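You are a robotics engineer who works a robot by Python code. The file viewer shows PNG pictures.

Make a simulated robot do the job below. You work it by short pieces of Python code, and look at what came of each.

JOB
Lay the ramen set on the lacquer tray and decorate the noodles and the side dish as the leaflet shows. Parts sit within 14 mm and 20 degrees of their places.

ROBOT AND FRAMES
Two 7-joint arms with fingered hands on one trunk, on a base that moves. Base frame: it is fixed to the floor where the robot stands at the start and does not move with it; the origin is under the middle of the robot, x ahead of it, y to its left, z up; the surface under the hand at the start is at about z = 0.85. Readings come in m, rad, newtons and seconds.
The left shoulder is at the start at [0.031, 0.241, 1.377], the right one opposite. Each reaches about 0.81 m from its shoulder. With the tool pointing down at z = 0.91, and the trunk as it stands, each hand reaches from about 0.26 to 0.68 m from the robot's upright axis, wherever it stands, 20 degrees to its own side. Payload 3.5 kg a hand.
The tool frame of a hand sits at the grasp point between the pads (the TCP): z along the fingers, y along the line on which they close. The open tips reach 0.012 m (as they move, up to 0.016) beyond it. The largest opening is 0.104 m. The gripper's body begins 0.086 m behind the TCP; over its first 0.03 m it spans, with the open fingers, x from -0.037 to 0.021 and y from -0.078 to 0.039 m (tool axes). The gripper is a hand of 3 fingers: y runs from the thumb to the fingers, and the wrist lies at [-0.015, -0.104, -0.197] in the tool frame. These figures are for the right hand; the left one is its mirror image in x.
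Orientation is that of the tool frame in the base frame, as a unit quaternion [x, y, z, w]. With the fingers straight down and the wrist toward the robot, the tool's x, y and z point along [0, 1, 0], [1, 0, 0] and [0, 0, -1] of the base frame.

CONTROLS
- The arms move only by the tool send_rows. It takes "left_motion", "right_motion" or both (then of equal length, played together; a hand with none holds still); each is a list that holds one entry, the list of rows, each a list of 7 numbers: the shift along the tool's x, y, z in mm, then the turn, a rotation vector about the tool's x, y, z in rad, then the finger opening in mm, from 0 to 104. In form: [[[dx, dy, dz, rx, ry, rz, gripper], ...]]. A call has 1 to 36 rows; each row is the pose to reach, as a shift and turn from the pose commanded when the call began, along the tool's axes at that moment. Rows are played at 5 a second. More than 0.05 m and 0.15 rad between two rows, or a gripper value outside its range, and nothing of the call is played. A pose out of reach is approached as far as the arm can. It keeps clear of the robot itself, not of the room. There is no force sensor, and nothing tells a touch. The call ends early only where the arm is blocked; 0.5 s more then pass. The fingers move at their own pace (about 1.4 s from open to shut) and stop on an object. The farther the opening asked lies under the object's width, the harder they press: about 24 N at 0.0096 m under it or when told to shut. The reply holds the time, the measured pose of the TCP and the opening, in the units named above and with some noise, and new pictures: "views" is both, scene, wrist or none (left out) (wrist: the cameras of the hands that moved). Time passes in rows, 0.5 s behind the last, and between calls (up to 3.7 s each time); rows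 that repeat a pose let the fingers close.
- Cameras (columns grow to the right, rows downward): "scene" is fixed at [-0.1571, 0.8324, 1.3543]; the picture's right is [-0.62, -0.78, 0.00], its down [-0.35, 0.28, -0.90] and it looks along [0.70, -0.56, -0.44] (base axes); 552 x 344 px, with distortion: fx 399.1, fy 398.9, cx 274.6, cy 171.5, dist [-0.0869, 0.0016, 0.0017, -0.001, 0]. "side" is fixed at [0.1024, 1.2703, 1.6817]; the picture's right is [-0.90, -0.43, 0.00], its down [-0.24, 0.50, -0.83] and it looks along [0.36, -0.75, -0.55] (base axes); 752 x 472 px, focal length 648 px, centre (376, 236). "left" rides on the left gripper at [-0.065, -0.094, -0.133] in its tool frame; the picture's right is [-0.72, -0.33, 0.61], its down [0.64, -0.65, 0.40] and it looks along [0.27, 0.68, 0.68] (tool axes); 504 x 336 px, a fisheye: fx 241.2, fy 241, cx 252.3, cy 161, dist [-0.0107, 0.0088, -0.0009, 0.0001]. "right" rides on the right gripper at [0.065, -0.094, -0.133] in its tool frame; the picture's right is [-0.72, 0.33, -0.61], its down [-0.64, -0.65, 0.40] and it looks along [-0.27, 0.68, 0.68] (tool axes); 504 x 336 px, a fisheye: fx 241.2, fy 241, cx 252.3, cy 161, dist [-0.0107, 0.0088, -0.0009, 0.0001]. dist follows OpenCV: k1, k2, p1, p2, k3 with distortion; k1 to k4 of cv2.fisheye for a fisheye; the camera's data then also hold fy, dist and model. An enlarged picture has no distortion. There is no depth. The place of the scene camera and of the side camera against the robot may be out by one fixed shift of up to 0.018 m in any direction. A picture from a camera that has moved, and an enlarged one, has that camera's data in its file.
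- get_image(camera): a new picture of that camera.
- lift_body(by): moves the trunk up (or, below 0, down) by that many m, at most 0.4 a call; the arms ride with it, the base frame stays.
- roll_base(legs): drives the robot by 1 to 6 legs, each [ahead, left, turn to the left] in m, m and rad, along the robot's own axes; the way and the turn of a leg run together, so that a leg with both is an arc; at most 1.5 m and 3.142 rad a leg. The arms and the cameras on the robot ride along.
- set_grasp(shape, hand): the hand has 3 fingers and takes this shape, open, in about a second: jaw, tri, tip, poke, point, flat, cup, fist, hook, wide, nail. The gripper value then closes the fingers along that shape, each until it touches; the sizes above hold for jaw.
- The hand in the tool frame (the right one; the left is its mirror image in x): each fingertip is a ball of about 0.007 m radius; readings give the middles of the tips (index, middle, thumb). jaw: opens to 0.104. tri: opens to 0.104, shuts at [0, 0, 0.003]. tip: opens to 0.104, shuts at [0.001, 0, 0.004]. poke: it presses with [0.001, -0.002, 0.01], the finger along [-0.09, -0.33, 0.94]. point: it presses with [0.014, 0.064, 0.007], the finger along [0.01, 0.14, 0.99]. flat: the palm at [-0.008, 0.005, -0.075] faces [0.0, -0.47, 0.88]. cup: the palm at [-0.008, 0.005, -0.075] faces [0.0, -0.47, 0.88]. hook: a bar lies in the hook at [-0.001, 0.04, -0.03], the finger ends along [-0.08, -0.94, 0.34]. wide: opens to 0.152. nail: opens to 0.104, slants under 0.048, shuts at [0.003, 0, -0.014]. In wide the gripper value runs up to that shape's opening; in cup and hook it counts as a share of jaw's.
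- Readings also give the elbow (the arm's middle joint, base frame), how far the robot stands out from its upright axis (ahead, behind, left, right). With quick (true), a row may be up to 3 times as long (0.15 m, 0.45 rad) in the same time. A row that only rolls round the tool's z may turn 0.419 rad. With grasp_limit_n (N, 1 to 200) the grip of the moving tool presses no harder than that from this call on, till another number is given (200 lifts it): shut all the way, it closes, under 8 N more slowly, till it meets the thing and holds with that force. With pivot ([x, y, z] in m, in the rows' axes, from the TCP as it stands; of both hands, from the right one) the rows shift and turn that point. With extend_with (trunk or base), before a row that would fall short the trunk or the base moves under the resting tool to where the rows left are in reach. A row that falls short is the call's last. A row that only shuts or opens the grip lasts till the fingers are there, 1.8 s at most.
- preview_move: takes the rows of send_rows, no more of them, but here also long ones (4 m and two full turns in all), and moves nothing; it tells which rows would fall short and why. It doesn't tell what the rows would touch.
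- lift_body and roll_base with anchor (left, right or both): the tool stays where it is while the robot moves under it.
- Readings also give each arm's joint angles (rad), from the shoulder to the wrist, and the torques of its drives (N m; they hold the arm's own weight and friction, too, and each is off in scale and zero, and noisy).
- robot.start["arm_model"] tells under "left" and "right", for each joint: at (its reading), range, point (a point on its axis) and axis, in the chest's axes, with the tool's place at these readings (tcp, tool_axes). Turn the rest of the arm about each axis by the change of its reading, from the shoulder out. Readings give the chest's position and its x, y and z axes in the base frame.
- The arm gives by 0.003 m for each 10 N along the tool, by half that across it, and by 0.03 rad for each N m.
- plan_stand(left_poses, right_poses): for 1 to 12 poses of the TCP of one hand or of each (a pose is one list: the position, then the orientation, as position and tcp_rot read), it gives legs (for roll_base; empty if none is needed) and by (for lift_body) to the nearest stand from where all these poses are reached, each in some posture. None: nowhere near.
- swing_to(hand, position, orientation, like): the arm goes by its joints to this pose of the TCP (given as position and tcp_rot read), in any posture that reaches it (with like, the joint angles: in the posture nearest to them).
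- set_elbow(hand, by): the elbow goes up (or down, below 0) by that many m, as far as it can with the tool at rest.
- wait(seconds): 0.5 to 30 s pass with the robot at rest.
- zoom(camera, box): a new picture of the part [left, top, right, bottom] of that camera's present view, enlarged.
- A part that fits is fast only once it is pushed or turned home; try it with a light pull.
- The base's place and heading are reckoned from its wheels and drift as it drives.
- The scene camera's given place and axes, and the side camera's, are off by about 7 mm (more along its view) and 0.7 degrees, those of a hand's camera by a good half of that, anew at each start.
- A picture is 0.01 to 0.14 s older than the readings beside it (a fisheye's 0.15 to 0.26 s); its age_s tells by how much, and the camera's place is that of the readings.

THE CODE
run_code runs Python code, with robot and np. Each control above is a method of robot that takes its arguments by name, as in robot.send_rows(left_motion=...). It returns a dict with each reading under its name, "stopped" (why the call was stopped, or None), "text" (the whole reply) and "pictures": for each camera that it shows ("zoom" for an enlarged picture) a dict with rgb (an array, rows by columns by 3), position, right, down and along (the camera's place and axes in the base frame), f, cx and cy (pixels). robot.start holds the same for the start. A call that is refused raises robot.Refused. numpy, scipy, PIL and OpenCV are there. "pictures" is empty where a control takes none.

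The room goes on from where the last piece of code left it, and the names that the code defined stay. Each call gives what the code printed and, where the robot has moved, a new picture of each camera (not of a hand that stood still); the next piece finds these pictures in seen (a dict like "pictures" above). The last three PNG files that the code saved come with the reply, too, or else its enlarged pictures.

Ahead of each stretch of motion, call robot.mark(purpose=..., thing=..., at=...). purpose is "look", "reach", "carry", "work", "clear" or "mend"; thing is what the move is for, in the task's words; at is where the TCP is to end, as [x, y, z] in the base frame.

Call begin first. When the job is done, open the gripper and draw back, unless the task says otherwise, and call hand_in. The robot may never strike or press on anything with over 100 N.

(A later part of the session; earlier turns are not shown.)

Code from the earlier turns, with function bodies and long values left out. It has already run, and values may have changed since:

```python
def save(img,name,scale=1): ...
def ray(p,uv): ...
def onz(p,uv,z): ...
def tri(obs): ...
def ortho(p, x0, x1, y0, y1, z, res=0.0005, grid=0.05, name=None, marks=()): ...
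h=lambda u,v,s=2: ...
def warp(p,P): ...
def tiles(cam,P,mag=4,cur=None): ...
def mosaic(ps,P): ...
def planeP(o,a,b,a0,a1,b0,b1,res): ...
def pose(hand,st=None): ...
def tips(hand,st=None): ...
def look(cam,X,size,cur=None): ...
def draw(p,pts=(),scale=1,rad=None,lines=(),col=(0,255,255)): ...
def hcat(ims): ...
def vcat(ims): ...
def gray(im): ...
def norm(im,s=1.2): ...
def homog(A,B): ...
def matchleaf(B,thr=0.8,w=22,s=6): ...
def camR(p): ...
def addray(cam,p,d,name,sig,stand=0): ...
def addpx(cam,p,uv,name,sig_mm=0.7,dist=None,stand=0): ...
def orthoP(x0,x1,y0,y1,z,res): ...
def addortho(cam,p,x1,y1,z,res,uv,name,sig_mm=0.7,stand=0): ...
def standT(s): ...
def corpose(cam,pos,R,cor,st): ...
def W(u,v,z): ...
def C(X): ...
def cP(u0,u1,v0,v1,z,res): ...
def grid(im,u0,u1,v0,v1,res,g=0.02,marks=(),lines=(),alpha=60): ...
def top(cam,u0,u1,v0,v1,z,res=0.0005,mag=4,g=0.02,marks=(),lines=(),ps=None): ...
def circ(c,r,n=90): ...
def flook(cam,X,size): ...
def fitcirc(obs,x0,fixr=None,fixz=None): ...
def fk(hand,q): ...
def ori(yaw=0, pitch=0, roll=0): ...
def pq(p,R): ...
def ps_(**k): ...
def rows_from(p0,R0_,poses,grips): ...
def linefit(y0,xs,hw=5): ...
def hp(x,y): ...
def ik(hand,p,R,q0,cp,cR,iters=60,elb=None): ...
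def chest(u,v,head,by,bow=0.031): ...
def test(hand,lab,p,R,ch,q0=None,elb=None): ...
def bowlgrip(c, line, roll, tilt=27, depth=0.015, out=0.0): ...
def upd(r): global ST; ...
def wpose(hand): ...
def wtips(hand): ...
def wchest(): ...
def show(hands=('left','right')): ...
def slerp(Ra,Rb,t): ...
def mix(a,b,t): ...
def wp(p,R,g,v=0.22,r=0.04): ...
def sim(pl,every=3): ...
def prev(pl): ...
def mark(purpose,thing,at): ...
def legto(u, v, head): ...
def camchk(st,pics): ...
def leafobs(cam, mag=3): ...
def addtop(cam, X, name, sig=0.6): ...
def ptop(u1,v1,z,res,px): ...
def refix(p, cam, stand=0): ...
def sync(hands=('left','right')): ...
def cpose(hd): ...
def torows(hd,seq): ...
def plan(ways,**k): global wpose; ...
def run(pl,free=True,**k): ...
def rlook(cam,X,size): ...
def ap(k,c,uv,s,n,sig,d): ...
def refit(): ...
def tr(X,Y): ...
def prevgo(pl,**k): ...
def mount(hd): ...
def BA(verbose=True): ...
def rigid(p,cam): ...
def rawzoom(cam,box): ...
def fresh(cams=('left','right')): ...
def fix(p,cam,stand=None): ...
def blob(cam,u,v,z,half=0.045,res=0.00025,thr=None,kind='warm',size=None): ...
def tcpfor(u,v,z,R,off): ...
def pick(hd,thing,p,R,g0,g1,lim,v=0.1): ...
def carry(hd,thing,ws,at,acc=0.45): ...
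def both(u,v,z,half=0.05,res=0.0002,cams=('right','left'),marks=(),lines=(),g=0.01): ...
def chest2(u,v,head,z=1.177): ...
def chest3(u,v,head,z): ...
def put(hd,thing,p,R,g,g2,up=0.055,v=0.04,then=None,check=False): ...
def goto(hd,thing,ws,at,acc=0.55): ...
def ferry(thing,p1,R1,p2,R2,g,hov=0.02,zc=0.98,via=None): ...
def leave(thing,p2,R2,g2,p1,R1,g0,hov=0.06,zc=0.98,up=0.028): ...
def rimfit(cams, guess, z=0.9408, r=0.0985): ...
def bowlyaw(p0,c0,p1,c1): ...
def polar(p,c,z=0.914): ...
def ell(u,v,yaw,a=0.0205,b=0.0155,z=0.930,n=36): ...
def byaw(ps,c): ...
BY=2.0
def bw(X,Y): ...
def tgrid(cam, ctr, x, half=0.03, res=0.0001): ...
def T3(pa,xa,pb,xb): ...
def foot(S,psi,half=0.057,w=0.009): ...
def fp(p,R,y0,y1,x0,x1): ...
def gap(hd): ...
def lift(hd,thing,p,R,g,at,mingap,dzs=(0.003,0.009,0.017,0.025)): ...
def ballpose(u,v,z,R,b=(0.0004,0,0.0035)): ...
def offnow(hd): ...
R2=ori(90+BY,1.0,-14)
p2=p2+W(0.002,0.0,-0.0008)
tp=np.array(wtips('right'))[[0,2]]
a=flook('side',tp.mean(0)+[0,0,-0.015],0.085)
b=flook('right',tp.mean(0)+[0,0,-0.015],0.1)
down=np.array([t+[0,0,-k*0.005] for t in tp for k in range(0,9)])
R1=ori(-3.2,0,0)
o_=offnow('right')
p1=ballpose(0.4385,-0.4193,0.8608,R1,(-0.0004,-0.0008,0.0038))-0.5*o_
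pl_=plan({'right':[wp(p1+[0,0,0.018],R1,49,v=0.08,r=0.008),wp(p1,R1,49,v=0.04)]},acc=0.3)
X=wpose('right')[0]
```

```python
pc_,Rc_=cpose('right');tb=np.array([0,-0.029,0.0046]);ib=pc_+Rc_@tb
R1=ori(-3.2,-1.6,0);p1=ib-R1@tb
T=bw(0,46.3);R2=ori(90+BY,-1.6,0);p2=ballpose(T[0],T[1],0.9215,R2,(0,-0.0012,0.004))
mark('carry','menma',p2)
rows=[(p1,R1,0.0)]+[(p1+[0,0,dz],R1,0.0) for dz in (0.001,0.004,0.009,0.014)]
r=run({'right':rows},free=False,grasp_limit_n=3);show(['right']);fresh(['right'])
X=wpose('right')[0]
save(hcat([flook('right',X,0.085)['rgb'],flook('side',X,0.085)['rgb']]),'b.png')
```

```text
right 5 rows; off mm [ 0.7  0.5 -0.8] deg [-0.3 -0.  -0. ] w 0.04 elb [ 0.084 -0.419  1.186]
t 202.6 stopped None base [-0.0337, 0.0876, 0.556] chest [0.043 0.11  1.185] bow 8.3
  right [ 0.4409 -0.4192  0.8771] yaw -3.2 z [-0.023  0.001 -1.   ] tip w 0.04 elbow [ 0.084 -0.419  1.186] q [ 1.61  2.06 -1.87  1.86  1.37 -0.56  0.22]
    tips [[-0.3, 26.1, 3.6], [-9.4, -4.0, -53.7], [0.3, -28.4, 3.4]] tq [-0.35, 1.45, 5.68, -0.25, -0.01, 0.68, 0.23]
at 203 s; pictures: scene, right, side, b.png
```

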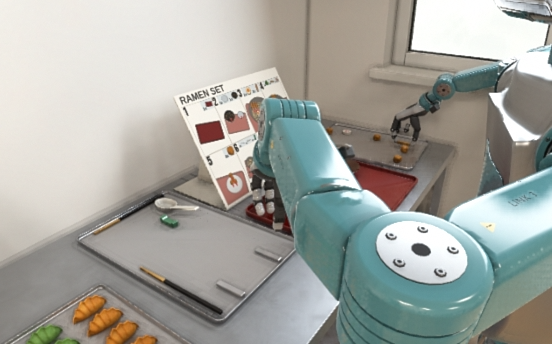

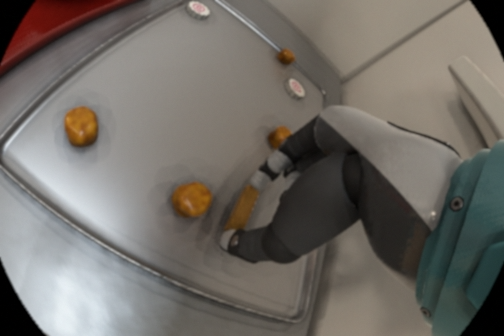

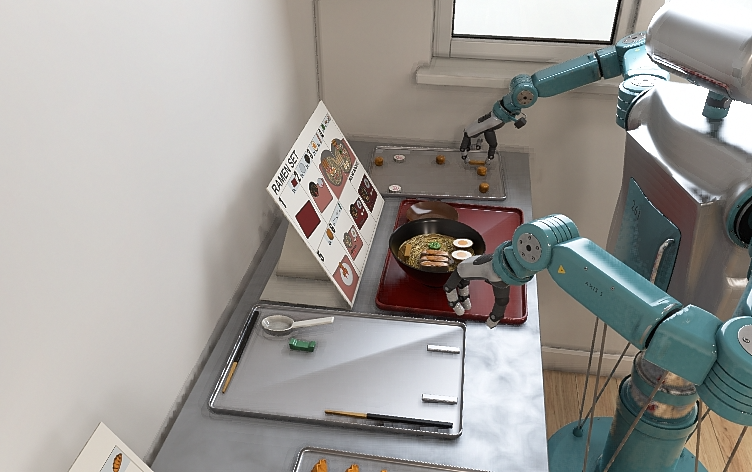

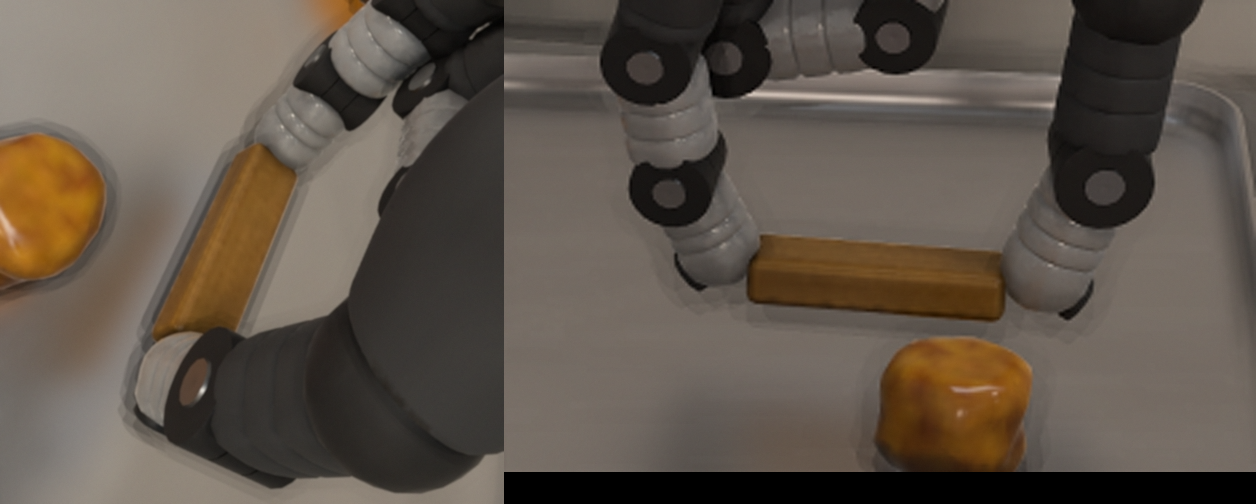

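```python
c2=C(p2)
ws=[wp(W(0.441,-0.415,0.912),R1,0,v=0.14,r=0.02),wp(W(0.48,-0.2,0.955),slerp(R1,R2,0.42),0,r=0.08),wp(W(c2[0]-0.005,c2[1]-0.012,0.975),R2,0,r=0.03),wp(p2+[0,0,0.015],R2,0,v=0.09)]
carry('right','menma',ws,p2,acc=0.45)
show(['right']);fresh();X=wpose('right')[0]
save(hcat([flook('right',X,0.1)['rgb'],flook('left',X,0.1)['rgb']]),'b.png')
save(both(C(X)[0]+0.005,C(X)[1],C(X)[2]-0.004,half=0.035,res=0.00014,cams=('right','left')),'a.png')
```

```text
16 rows: every row is in reach
right 16 rows; off mm [ 0.9  1.5 -2.6] deg [ 0.   0.1 -0.1] w 0.04 elb [ 0.408 -0.227  1.152]
t 206.1 stopped None base [-0.0337, 0.0876, 0.554] chest [0.043 0.11  1.183] bow 8.4
  right [0.5556 0.0976 0.9379] yaw 92.1 z [-0.002 -0.028 -1.   ] tip w 0.04 elbow [ 0.408 -0.227  1.152] q [ 1.6   0.72 -1.52  1.48  1.86 -1.03 -0.69]
    tips [[-0.3, 26.1, 3.6], [-9.4, -4.0, -53.7], [0.3, -28.4, 3.4]] tq [12.67, 0.99, 5.52, 0.07, 0.26, 0.61, 0.22]
at 206 s; pictures: scene, right, side, b.png, a.png
```

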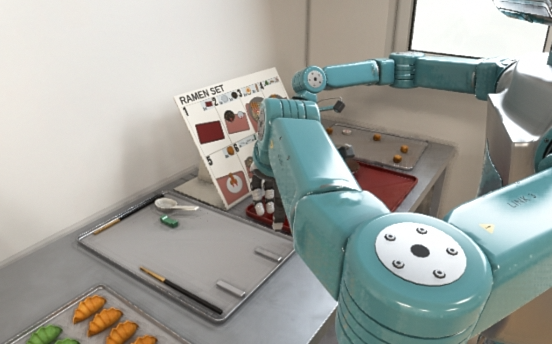

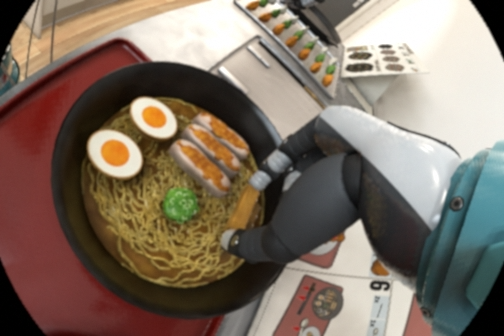

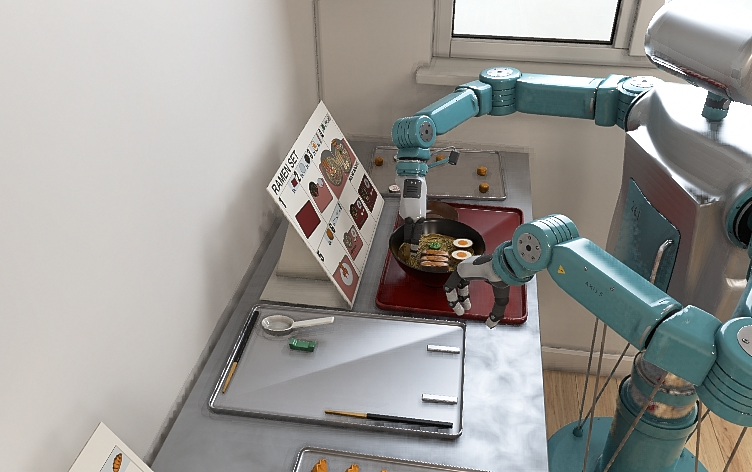

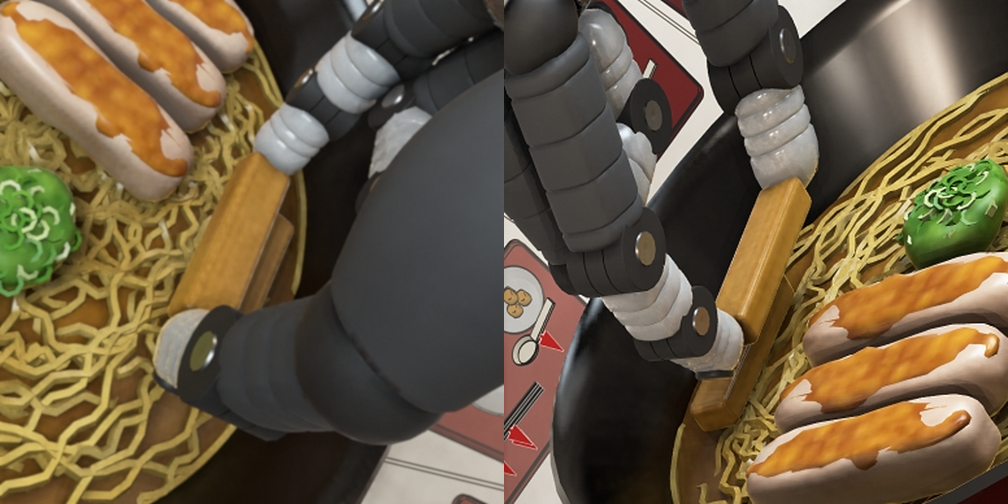

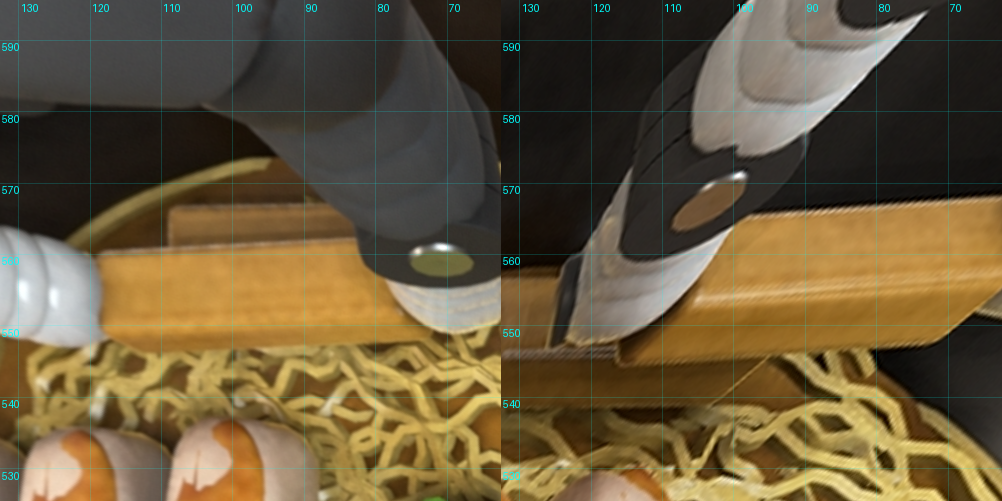

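```python
R2=ori(90+BY-1,-1.0,0);p2=p2+W(-0.0008,-0.0012,-0.0008)
put('right','menma',p2,R2,0,48);show(['right']);fresh()
X=wpose('right')[0]
save(hcat([flook('right',X,0.1)['rgb'],flook('left',X,0.1)['rgb']]),'b.png')
save(both(0.56,0.093,0.92,half=0.04,res=0.00014,cams=('right','left')),'a.png')
```

```text
right 4 rows; off mm [ 0.3 -0.5  0.5] deg [-0.1  0.1 -0.1] w 0.0473 elb [ 0.403 -0.228  1.143]
   tips [[-0.1, 29.9, 4.2], [-9.4, -4.0, -53.7], [0.0, -32.9, 2.7]]
t 207.7 stopped None base [-0.0337, 0.0876, 0.556] chest [0.043 0.11  1.184] bow 8.4
  right [0.5543 0.0945 0.9252] yaw 91.1 z [-0.002 -0.016 -1.   ] tip w 0.0473 elbow [ 0.403 -0.228  1.143] q [ 1.56  0.74 -1.52  1.5   1.85 -1.   -0.69]
    tips [[-0.1, 29.9, 4.2], [-9.4, -4.0, -53.7], [0.0, -32.9, 2.7]] tq [11.67, 0.71, 4.79, 0.34, 0.23, 0.49, 0.15]
at 208 s; pictures: scene, right, side, b.png, a.png
```

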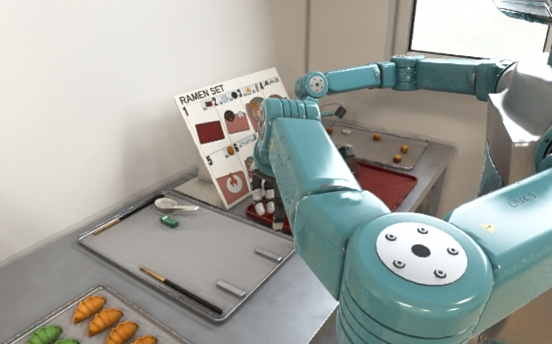

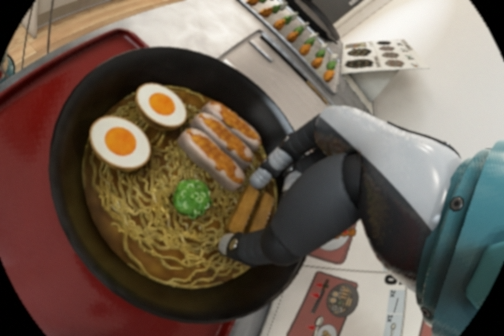

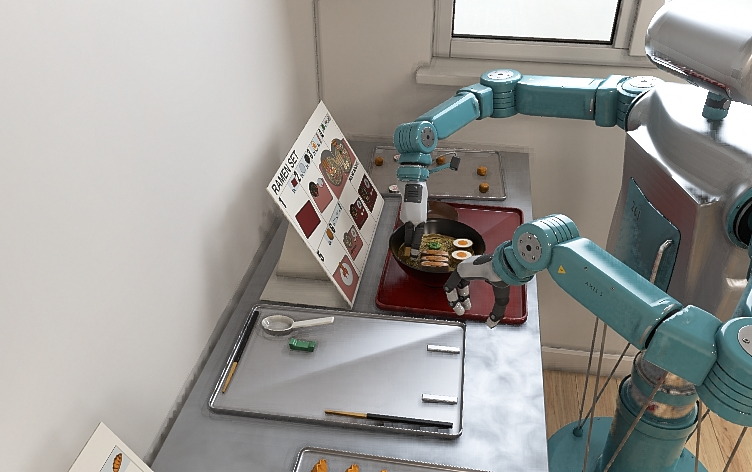

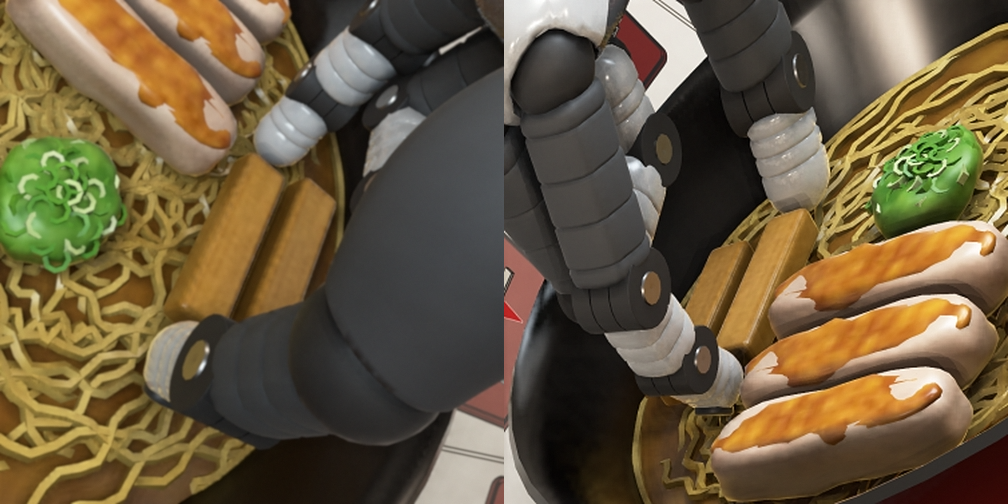

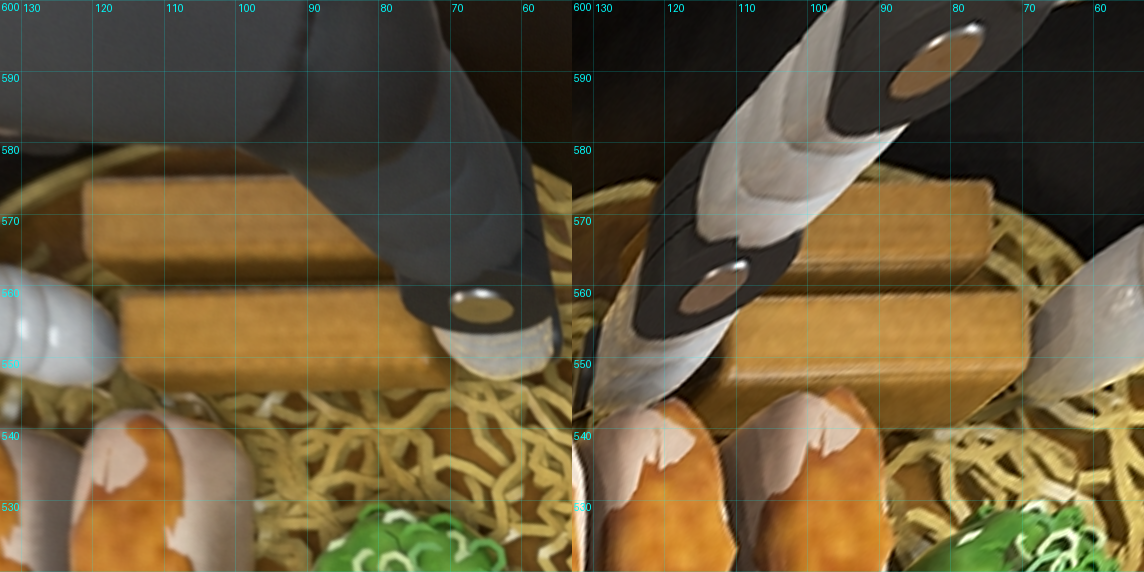

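```python
print([np.round(j['range'],2).tolist() for j in robot.start['arm_model']['right']['joints']] if 'joints' in robot.start['arm_model']['right'] else robot.start['arm_model']['right'].keys())
pB=W(0.657,-0.431,0.866)
for psi,roll in ((-100,0),(-110,0),(-110,12),(-117,15)):
    R1=ori(psi,0,roll);c2=C(p2);c1=C(pB)
    ws=[wp(p2+[0,0,0.028],R2,48,v=0.08,r=0.008),wp(W(c2[0],c2[1]-0.01,0.98),R2,48,v=0.18,r=0.03),wp(W(0.57,-0.1,0.98),ori(10,0,0),44,r=0.08),wp(W(0.62,-0.32,0.96),ori(-65,0,roll/2),44,r=0.08),wp(pB+[0,0,0.04],R1,40),wp(pB,R1,40)]
    pl_=plan({'right':ws});print(psi,roll);prev(pl_);sim(pl_,6)
```

```text
dict_keys(['at', 'range', 'point', 'axis', 'slides', 'tcp', 'tool_axes'])
-100 0
29 rows: right hand would fall short: row 27, 29 (row 27: the arm is stretched; short by 0.02 m and 3.91 rad; the last pose is in reach with the trunk moved by -0.15 m; with extend_with the robot looks for a place from which the rows are in reach)
right 5 [0.559 0.026 0.98 ] g47 err 0.000 0.00 q [ 1.71  1.01 -1.57  1.8   1.63 -0.94 -0.11] elb [ 0.37 -0.3   1.18] wr [ 0.53 -0.07  1.18]
right 11 [ 0.568 -0.08   0.98 ] g44 err 0.000 0.00 q [ 1.75  1.26 -1.62  2.05  1.11 -1.08  0.84] elb [ 0.31 -0.36  1.18] wr [ 0.47 -0.13  1.18]
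right 17 [ 0.595 -0.209  0.97 ] g44 err 0.000 0.00 q [ 1.74  1.34 -1.64  1.94  0.92 -1.4   1.42] elb [ 0.29 -0.37  1.18] wr [ 0.49 -0.17  1.17]
right 23 [ 0.629 -0.346  0.946] g43 err 0.000 0.00 q [ 1.69  1.21 -1.65  1.4   0.94 -1.58  1.77] elb [ 0.32 -0.35  1.17] wr [ 0.58 -0.25  1.14]
right 28 [ 0.657 -0.431  0.866] g40 err 0.003 0.00 q [ 1.47  0.69 -1.63  0.15  1.09 -1.32  1.61] elb [ 0.4  -0.22  1.12] wr [ 0.66 -0.32  1.06]
-110 0
30 rows: right hand would fall short: row 26, 29, 30 (row 26: the arm is stretched; short by 0.014 m and 3.718 rad; the last pose is in reach with the trunk moved by -0.05 m; with extend_with the robot looks for a place from which the rows are in reach)
right 5 [0.559 0.025 0.98 ] g47 err 0.000 0.00 q [ 1.71  1.01 -1.57  1.8   1.62 -0.94 -0.1 ] elb [ 0.37 -0.3   1.18] wr [ 0.53 -0.07  1.18]
right 11 [ 0.569 -0.082  0.98 ] g44 err 0.000 0.00 q [ 1.75  1.27 -1.62  2.05  1.1  -1.09  0.86] elb [ 0.31 -0.36  1.18] wr [ 0.47 -0.13  1.18]
right 17 [ 0.596 -0.213  0.97 ] g44 err 0.000 0.00 q [ 1.74  1.34 -1.64  1.94  0.92 -1.4   1.43] elb [ 0.29 -0.37  1.18] wr [ 0.5  -0.18  1.17]
right 23 [ 0.628 -0.344  0.948] g43 err 0.000 0.00 q [ 1.69  1.2  -1.65  1.4   0.95 -1.6   1.79] elb [ 0.33 -0.34  1.17] wr [ 0.59 -0.25  1.15]
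right 29 [ 0.657 -0.431  0.866] g40 err 0.021 0.02 q [ 1.52  0.81 -1.77  0.41  1.2  -1.46  1.89] elb [ 0.39 -0.25  1.13] wr [ 0.65 -0.32  1.06]
-110 12
30 rows: right hand would fall short: row 26 (row 26: the arm is stretched; short by 0.014 m and 3.752 rad; another posture of the arm reaches the last pose; with extend_with the robot looks for a place from which the rows are in reach)
right 5 [0.559 0.025 0.98 ] g47 err 0.000 0.00 q [ 1.71  1.01 -1.57  1.8   1.62 -0.94 -0.09] elb [ 0.37 -0.3   1.18] wr [ 0.53 -0.07  1.18]
right 11 [ 0.569 -0.082  0.98 ] g44 err 0.000 0.00 q [ 1.75  1.27 -1.62  2.05  1.1  -1.09  0.86] elb [ 0.31 -0.36  1.18] wr [ 0.47 -0.13  1.18]
right 17 [ 0.596 -0.213  0.97 ] g44 err 0.000 0.00 q [ 1.72  1.37 -1.64  1.96  0.9  -1.35  1.46] elb [ 0.28 -0.37  1.18] wr [ 0.49 -0.18  1.16]
right 23 [ 0.628 -0.345  0.948] g43 err 0.000 0.00 q [ 1.67  1.29 -1.65  1.52  0.9  -1.52  1.91] elb [ 0.31 -0.36  1.17] wr [ 0.56 -0.25  1.14]
right 29 [ 0.657 -0.431  0.866] g40 err 0.000 0.00 q [ 1.47  0.94 -1.64  0.68  1.01 -1.4   2.15] elb [ 0.37 -0.28  1.13] wr [ 0.64 -0.31  1.06]
-117 15
31 rows: right hand would fall short: row 26 (row 26: the arm is stretched; short by 0.013 m and 3.7 rad; another posture of the arm reaches the last pose; with extend_with the robot looks for a place from which the rows are in reach)
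right 5 [0.559 0.025 0.98 ] g47 err 0.000 0.00 q [ 1.71  1.01 -1.57  1.8   1.62 -0.94 -0.1 ] elb [ 0.37 -0.3   1.18] wr [ 0.53 -0.07  1.18]
right 11 [ 0.569 -0.082  0.98 ] g44 err 0.000 0.00 q [ 1.75  1.27 -1.62  2.05  1.1  -1.09  0.86] elb [ 0.31 -0.36  1.18] wr [ 0.47 -0.13  1.18]
right 17 [ 0.595 -0.212  0.97 ] g44 err 0.000 0.00 q [ 1.72  1.38 -1.63  1.97  0.89 -1.34  1.47] elb [ 0.28 -0.38  1.18] wr [ 0.49 -0.19  1.16]
right 23 [ 0.627 -0.34   0.95 ] g43 err 0.000 0.00 q [ 1.67  1.31 -1.64  1.57  0.89 -1.51  1.94] elb [ 0.3  -0.36  1.17] wr [ 0.55 -0.25  1.14]
right 29 [ 0.657 -0.431  0.879] g40 err 0.000 0.00 q [ 1.49  0.92 -1.64  0.67  0.99 -1.46  2.26] elb [ 0.38 -0.28  1.13] wr [ 0.65 -0.31  1.07]
right 30 [ 0.657 -0.431  0.866] g40 err 0.000 0.00 q [ 1.47  0.9  -1.63  0.62  1.   -1.43  2.26] elb [ 0.38 -0.27  1.13] wr [ 0.65 -0.31  1.05]
at 208 s; pictures: scene, side
```

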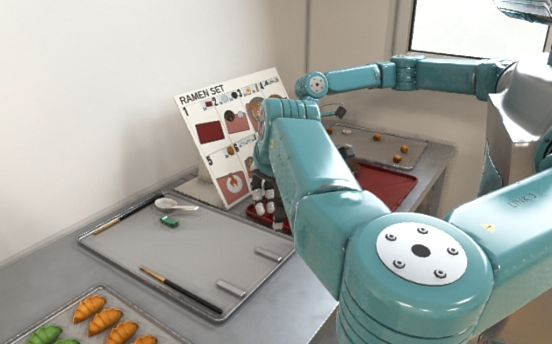

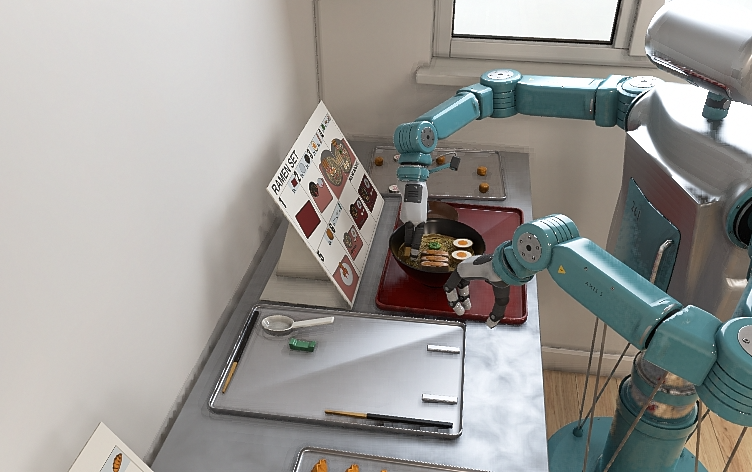

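```python
_torows=torows
def torows(hd,seq):
    rows=[list(r) for r in _torows(hd,seq)];last=np.zeros(3)
    for r in rows:
        a=np.array(r[3:6]);n=np.linalg.norm(a)
        if n>1e-6:
            b=a*(1-2*np.pi/n)
            if np.linalg.norm(b-last)<np.linalg.norm(a-last):a=b
        r[3:6]=[float(x) for x in a];last=a
    return rows
R1=ori(-110,0,11);p1=pB;c2=C(p2)
ws=[wp(p2+[0,0,0.028],R2,48,v=0.08,r=0.008),wp(W(c2[0],c2[1]-0.01,0.98),R2,48,v=0.18,r=0.03),wp(W(0.56,-0.11,0.98),ori(10,0,0),44,r=0.08),wp(W(0.61,-0.32,0.955),ori(-65,0,6),44,r=0.08),wp(pB+[0,0,0.04],R1,40)]
goto('right','naruto',ws,p1);show(['right']);fresh()
save(both(0.657,-0.431,0.863,half=0.035,res=0.00013,cams=('right','side')),'a.png')
tp=np.array(wtips('right'))[[0,2]];print(np.round(C(tp),4))
a=flook('side',tp.mean(0)+[0,0,-0.015],0.085);b=flook('right',tp.mean(0)+[0,0,-0.015],0.1)
down=np.array([t+[0,0,-k*0.005] for t in tp for k in range(0,9)])
save(hcat([draw(a,down,1),draw(b,down,1)]),'b.png')
save(both(0.5085,0.085,0.92,half=0.09,res=0.0003,cams=('left','side')),'c.png')
```

```text
30 rows: every row is in reach
right 30 rows; off mm [ 0.7 -0.9  0.9] deg [0.2 0.  0.1] w 0.0395 elb [ 0.367 -0.291  1.148]
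   q [ 1.53  0.96 -1.58  0.72  0.96 -1.5   2.09] tips [[0.4, 27.0, 3.7], [-9.4, -3.8, -47.2], [-0.3, -28.3, 2.6]]
t 214.1 stopped None base [-0.0337, 0.0876, 0.554] chest [0.043 0.109 1.187] bow 8.3
  right [ 0.6577 -0.4319  0.9069] yaw -110.0 z [ 0.181 -0.062 -0.982] tip w 0.0395 elbow [ 0.367 -0.291  1.148] q [ 1.53  0.96 -1.58  0.72  0.96 -1.5   2.09]
    tips [[0.4, 27.0, 3.7], [-9.4, -3.8, -47.2], [-0.3, -28.3, 2.6]] tq [11.3, 2.6, 2.6, -0.69, -0.67, 0.06, 0.21]
[[ 0.6495 -0.4576  0.9032]
 [ 0.6676 -0.4053  0.9044]]
at 214 s; pictures: scene, right, side, a.png, b.png, c.png
```

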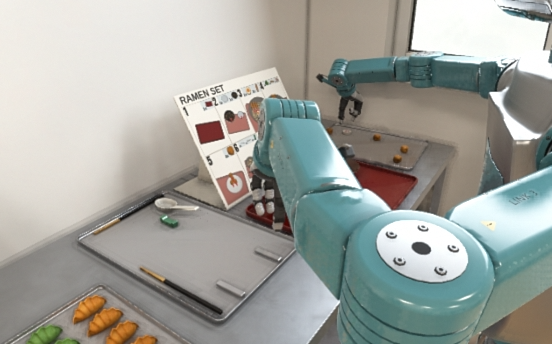

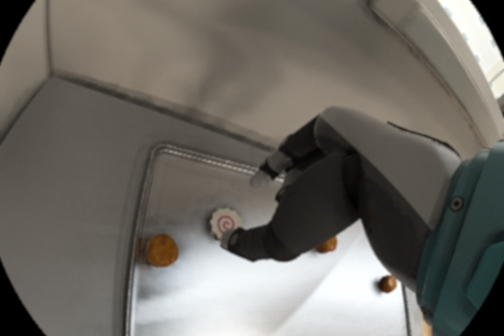

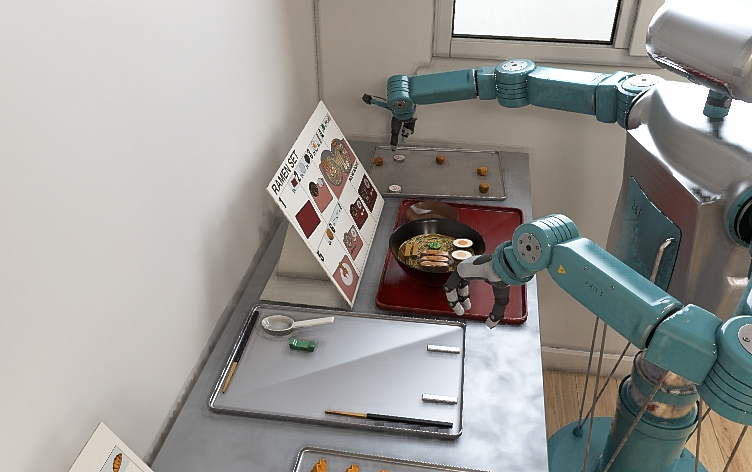

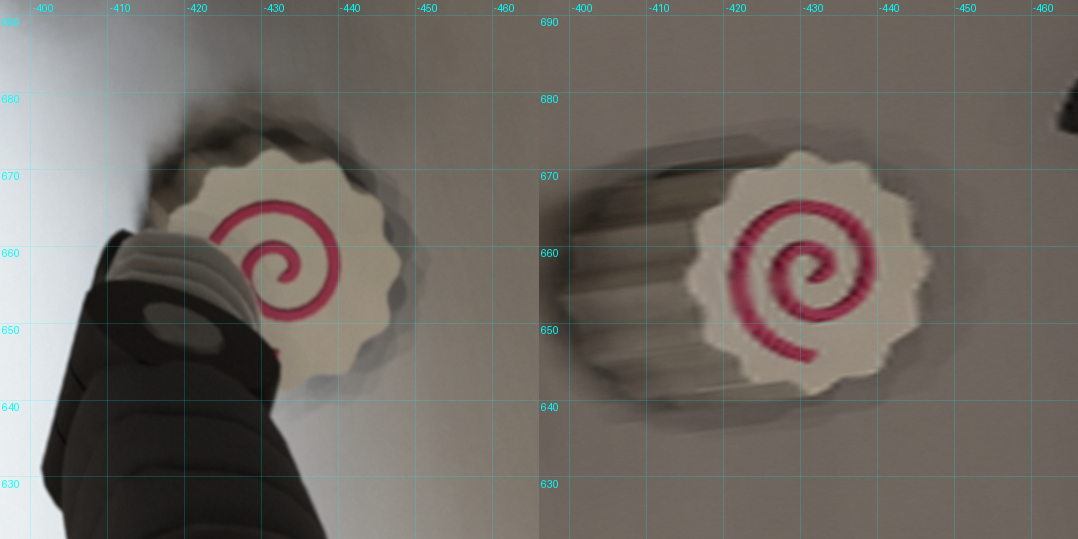

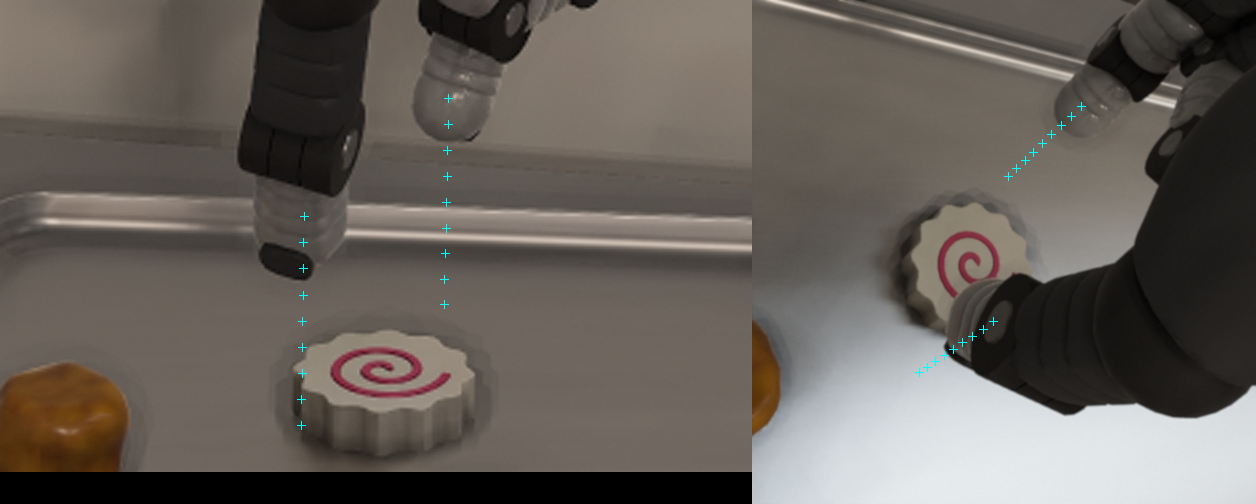

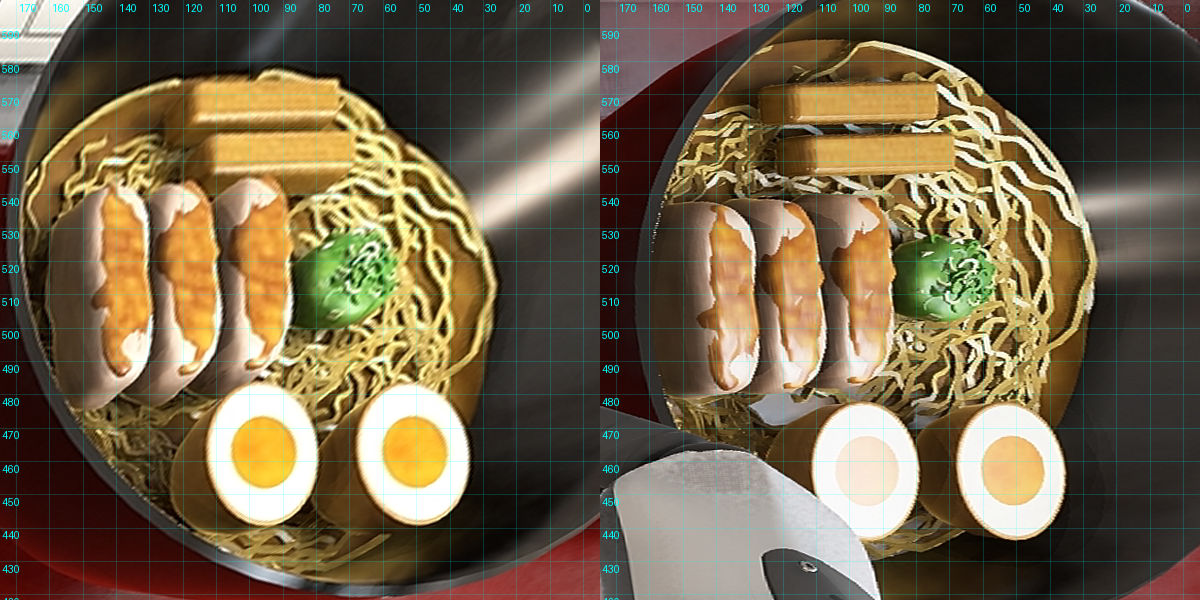

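```python
R1=ori(-102,-0.8,10);o_=offnow('right');print(np.round(C(o_)*1e3,1))
p1=ballpose(0.6570,-0.4316,0.8604,R1,(0.0,-0.0005,0.0036))-0.5*o_
mark('reach','naruto',p1)
pl_=plan({'right':[wp(p1+[0,0,0.018],R1,38,v=0.08,r=0.008),wp(p1,R1,38,v=0.04)]},acc=0.3);pl_['right']+=[(p1,R1,0.0)]
if prev(pl_):r=run(pl_,free=False,grasp_limit_n=8)
show(['right']);fresh(['right'])
print(np.round(C(np.array(wtips('right'))),4))
X=wpose('right')[0]
save(hcat([flook('right',X,0.085)['rgb'],flook('side',X,0.085)['rgb']]),'b.png')
```

```text
[ 0.5 -0.7  0.7]
7 rows: every row is in reach
right 7 rows; off mm [1.8 1.1 2.4] deg [-0.   0.2 -0.3] w 0.025 elb [ 0.364 -0.299  1.136]
t 216.4 stopped None base [-0.0337, 0.0876, 0.556] chest [0.041 0.109 1.187] bow 8.2
  right [ 0.6578 -0.4305  0.866 ] yaw -101.7 z [ 0.177 -0.024 -0.984] tip w 0.025 elbow [ 0.364 -0.299  1.136] q [ 1.46  1.   -1.63  0.77  1.   -1.34  2.04]
    tips [[0.3, 21.9, 4.5], [-9.4, -3.8, -47.2], [0.9, -22.2, 4.0]] tq [8.93, 3.35, 2.13, -1.12, -0.14, -0.01, 0.08]
[[ 0.6545 -0.4522  0.8614]
 [ 0.6412 -0.4238  0.9108]
 [ 0.6639 -0.4091  0.8625]]
at 216 s; pictures: scene, right, side, b.png
```

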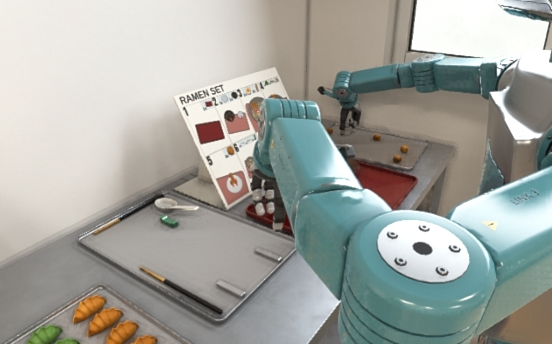

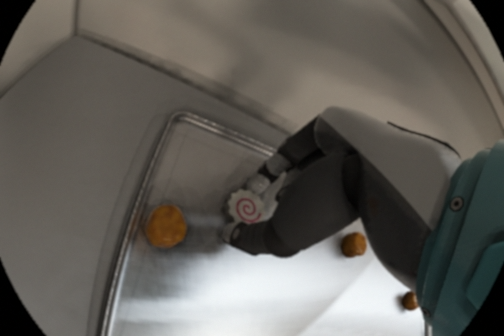

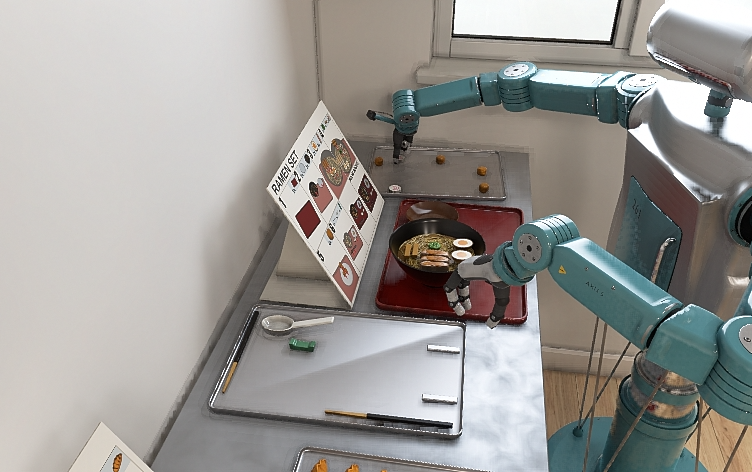

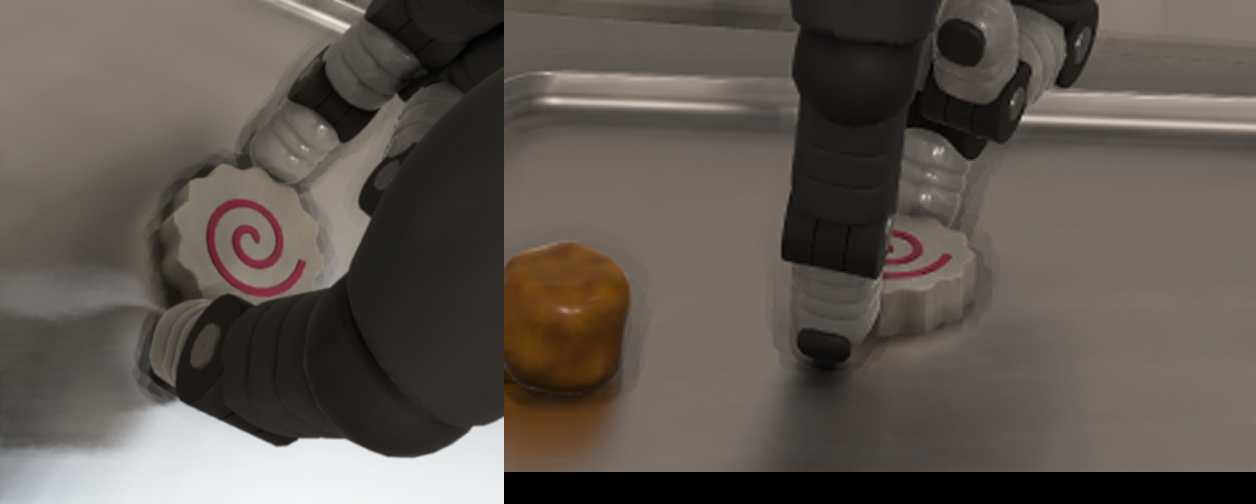

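```python
T=bw(55.5,-17.5);R2=ori(0,-0.8,10);p2=ballpose(T[0],T[1],0.9215,R2,(-0.001,0,0.004))
mark('carry','naruto',p2)
rows=[(p1+[0,0,dz],R1,0.0) for dz in (0.0005,0.003,0.007,0.012,0.016)]
r=run({'right':rows},free=False,grasp_limit_n=3);show(['right']);fresh(['right'])
X=wpose('right')[0]
save(hcat([flook('right',X,0.085)['rgb'],flook('side',X,0.085)['rgb']]),'b.png')
```

```text
right 5 rows; off mm [-0.8  0.6  0.3] deg [-0.2  0.  -0.1] w 0.0278 elb [ 0.359 -0.308  1.143]
t 217.7 stopped None base [-0.0337, 0.0876, 0.556] chest [0.042 0.108 1.187] bow 8.2
  right [ 0.6552 -0.4311  0.8799] yaw -101.9 z [ 0.172 -0.025 -0.985] tip w 0.0278 elbow [ 0.359 -0.308  1.143] q [ 1.49  1.02 -1.62  0.82  0.99 -1.38  2.04]
    tips [[0.3, 21.9, 4.5], [-9.3, -3.9, -53.9], [0.2, -21.2, 3.2]] tq [10.99, 2.78, 3.2, -1.38, -0.6, 0.0, 0.18]
at 218 s; pictures: scene, right, side, b.png
```

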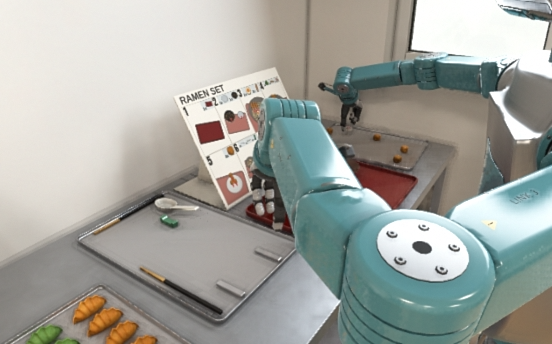

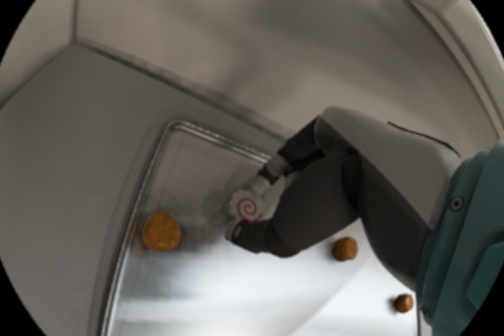

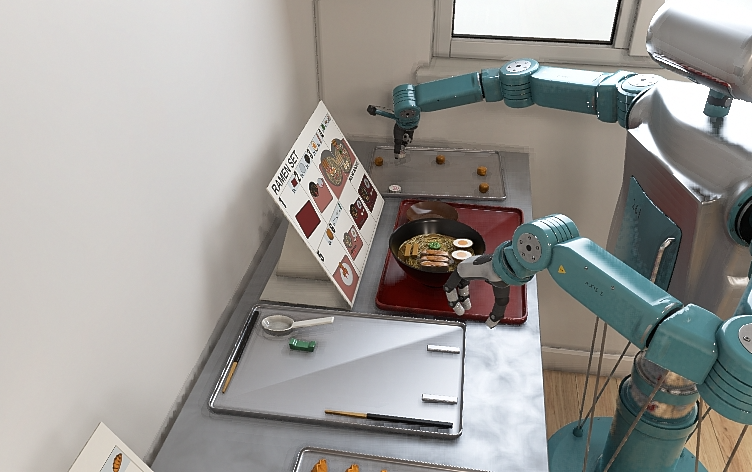

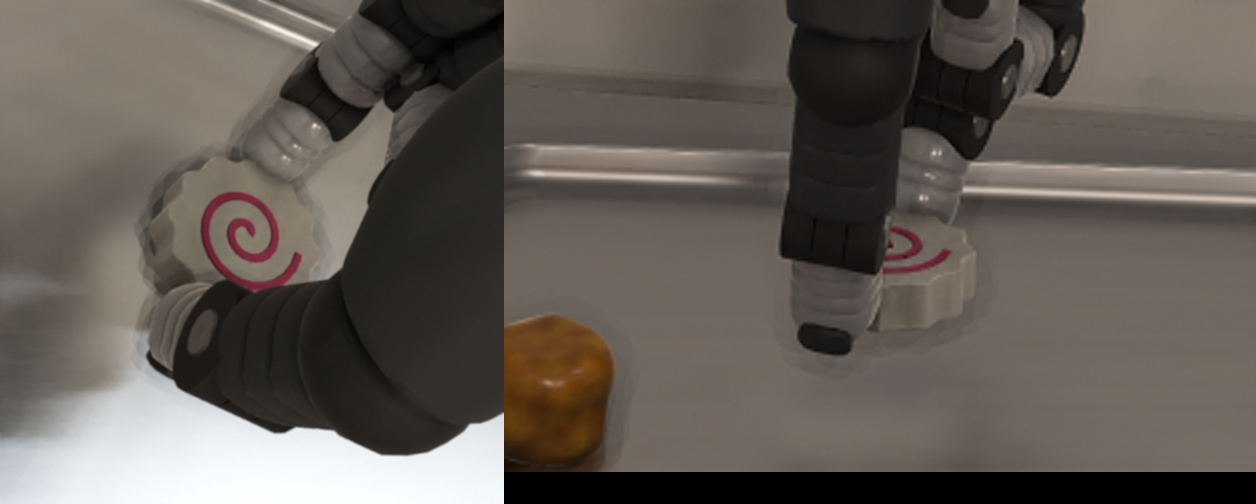

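```python
c2=C(p2)
ws=[wp(W(0.652,-0.425,0.915),R1,0,v=0.14,r=0.02),wp(W(0.57,-0.22,0.955),slerp(R1,R2,0.5),0,r=0.08),wp(W(c2[0]+0.003,c2[1]-0.008,0.978),R2,0,r=0.03),wp(p2+[0,0,0.02],R2,0,v=0.09)]
carry('right','naruto',ws,p2,acc=0.45)
show(['right']);fresh();X=wpose('right')[0]
save(hcat([flook('right',X,0.1)['rgb'],flook('side',X,0.1)['rgb'],flook('left',X,0.1)['rgb']]),'b.png')
save(both(C(X)[0],C(X)[1],C(X)[2]-0.003,half=0.035,res=0.00014,cams=('right','side','left')),'a.png')
```

```text
17 rows: every row is in reach
right 17 rows; off mm [-0.1 -1.2 -1. ] deg [-0.1 -0.2  0. ] w 0.0278 elb [ 0.374 -0.288  1.16 ]
t 221.7 stopped None base [-0.0337, 0.0876, 0.556] chest [0.043 0.109 1.185] bow 8.4
  right [0.4929 0.0363 0.9446] yaw -0.0 z [-0.012  0.17  -0.985] tip w 0.0278 elbow [ 0.374 -0.288  1.16 ] q [ 1.63  0.96 -1.64  2.3   0.79 -1.4   1.75]
    tips [[0.3, 21.9, 4.5], [-9.3, -3.9, -53.9], [0.2, -21.2, 3.2]] tq [10.13, 0.8, 5.02, 0.16, -0.48, 0.29, 0.16]
at 222 s; pictures: scene, right, side, b.png, a.png
```

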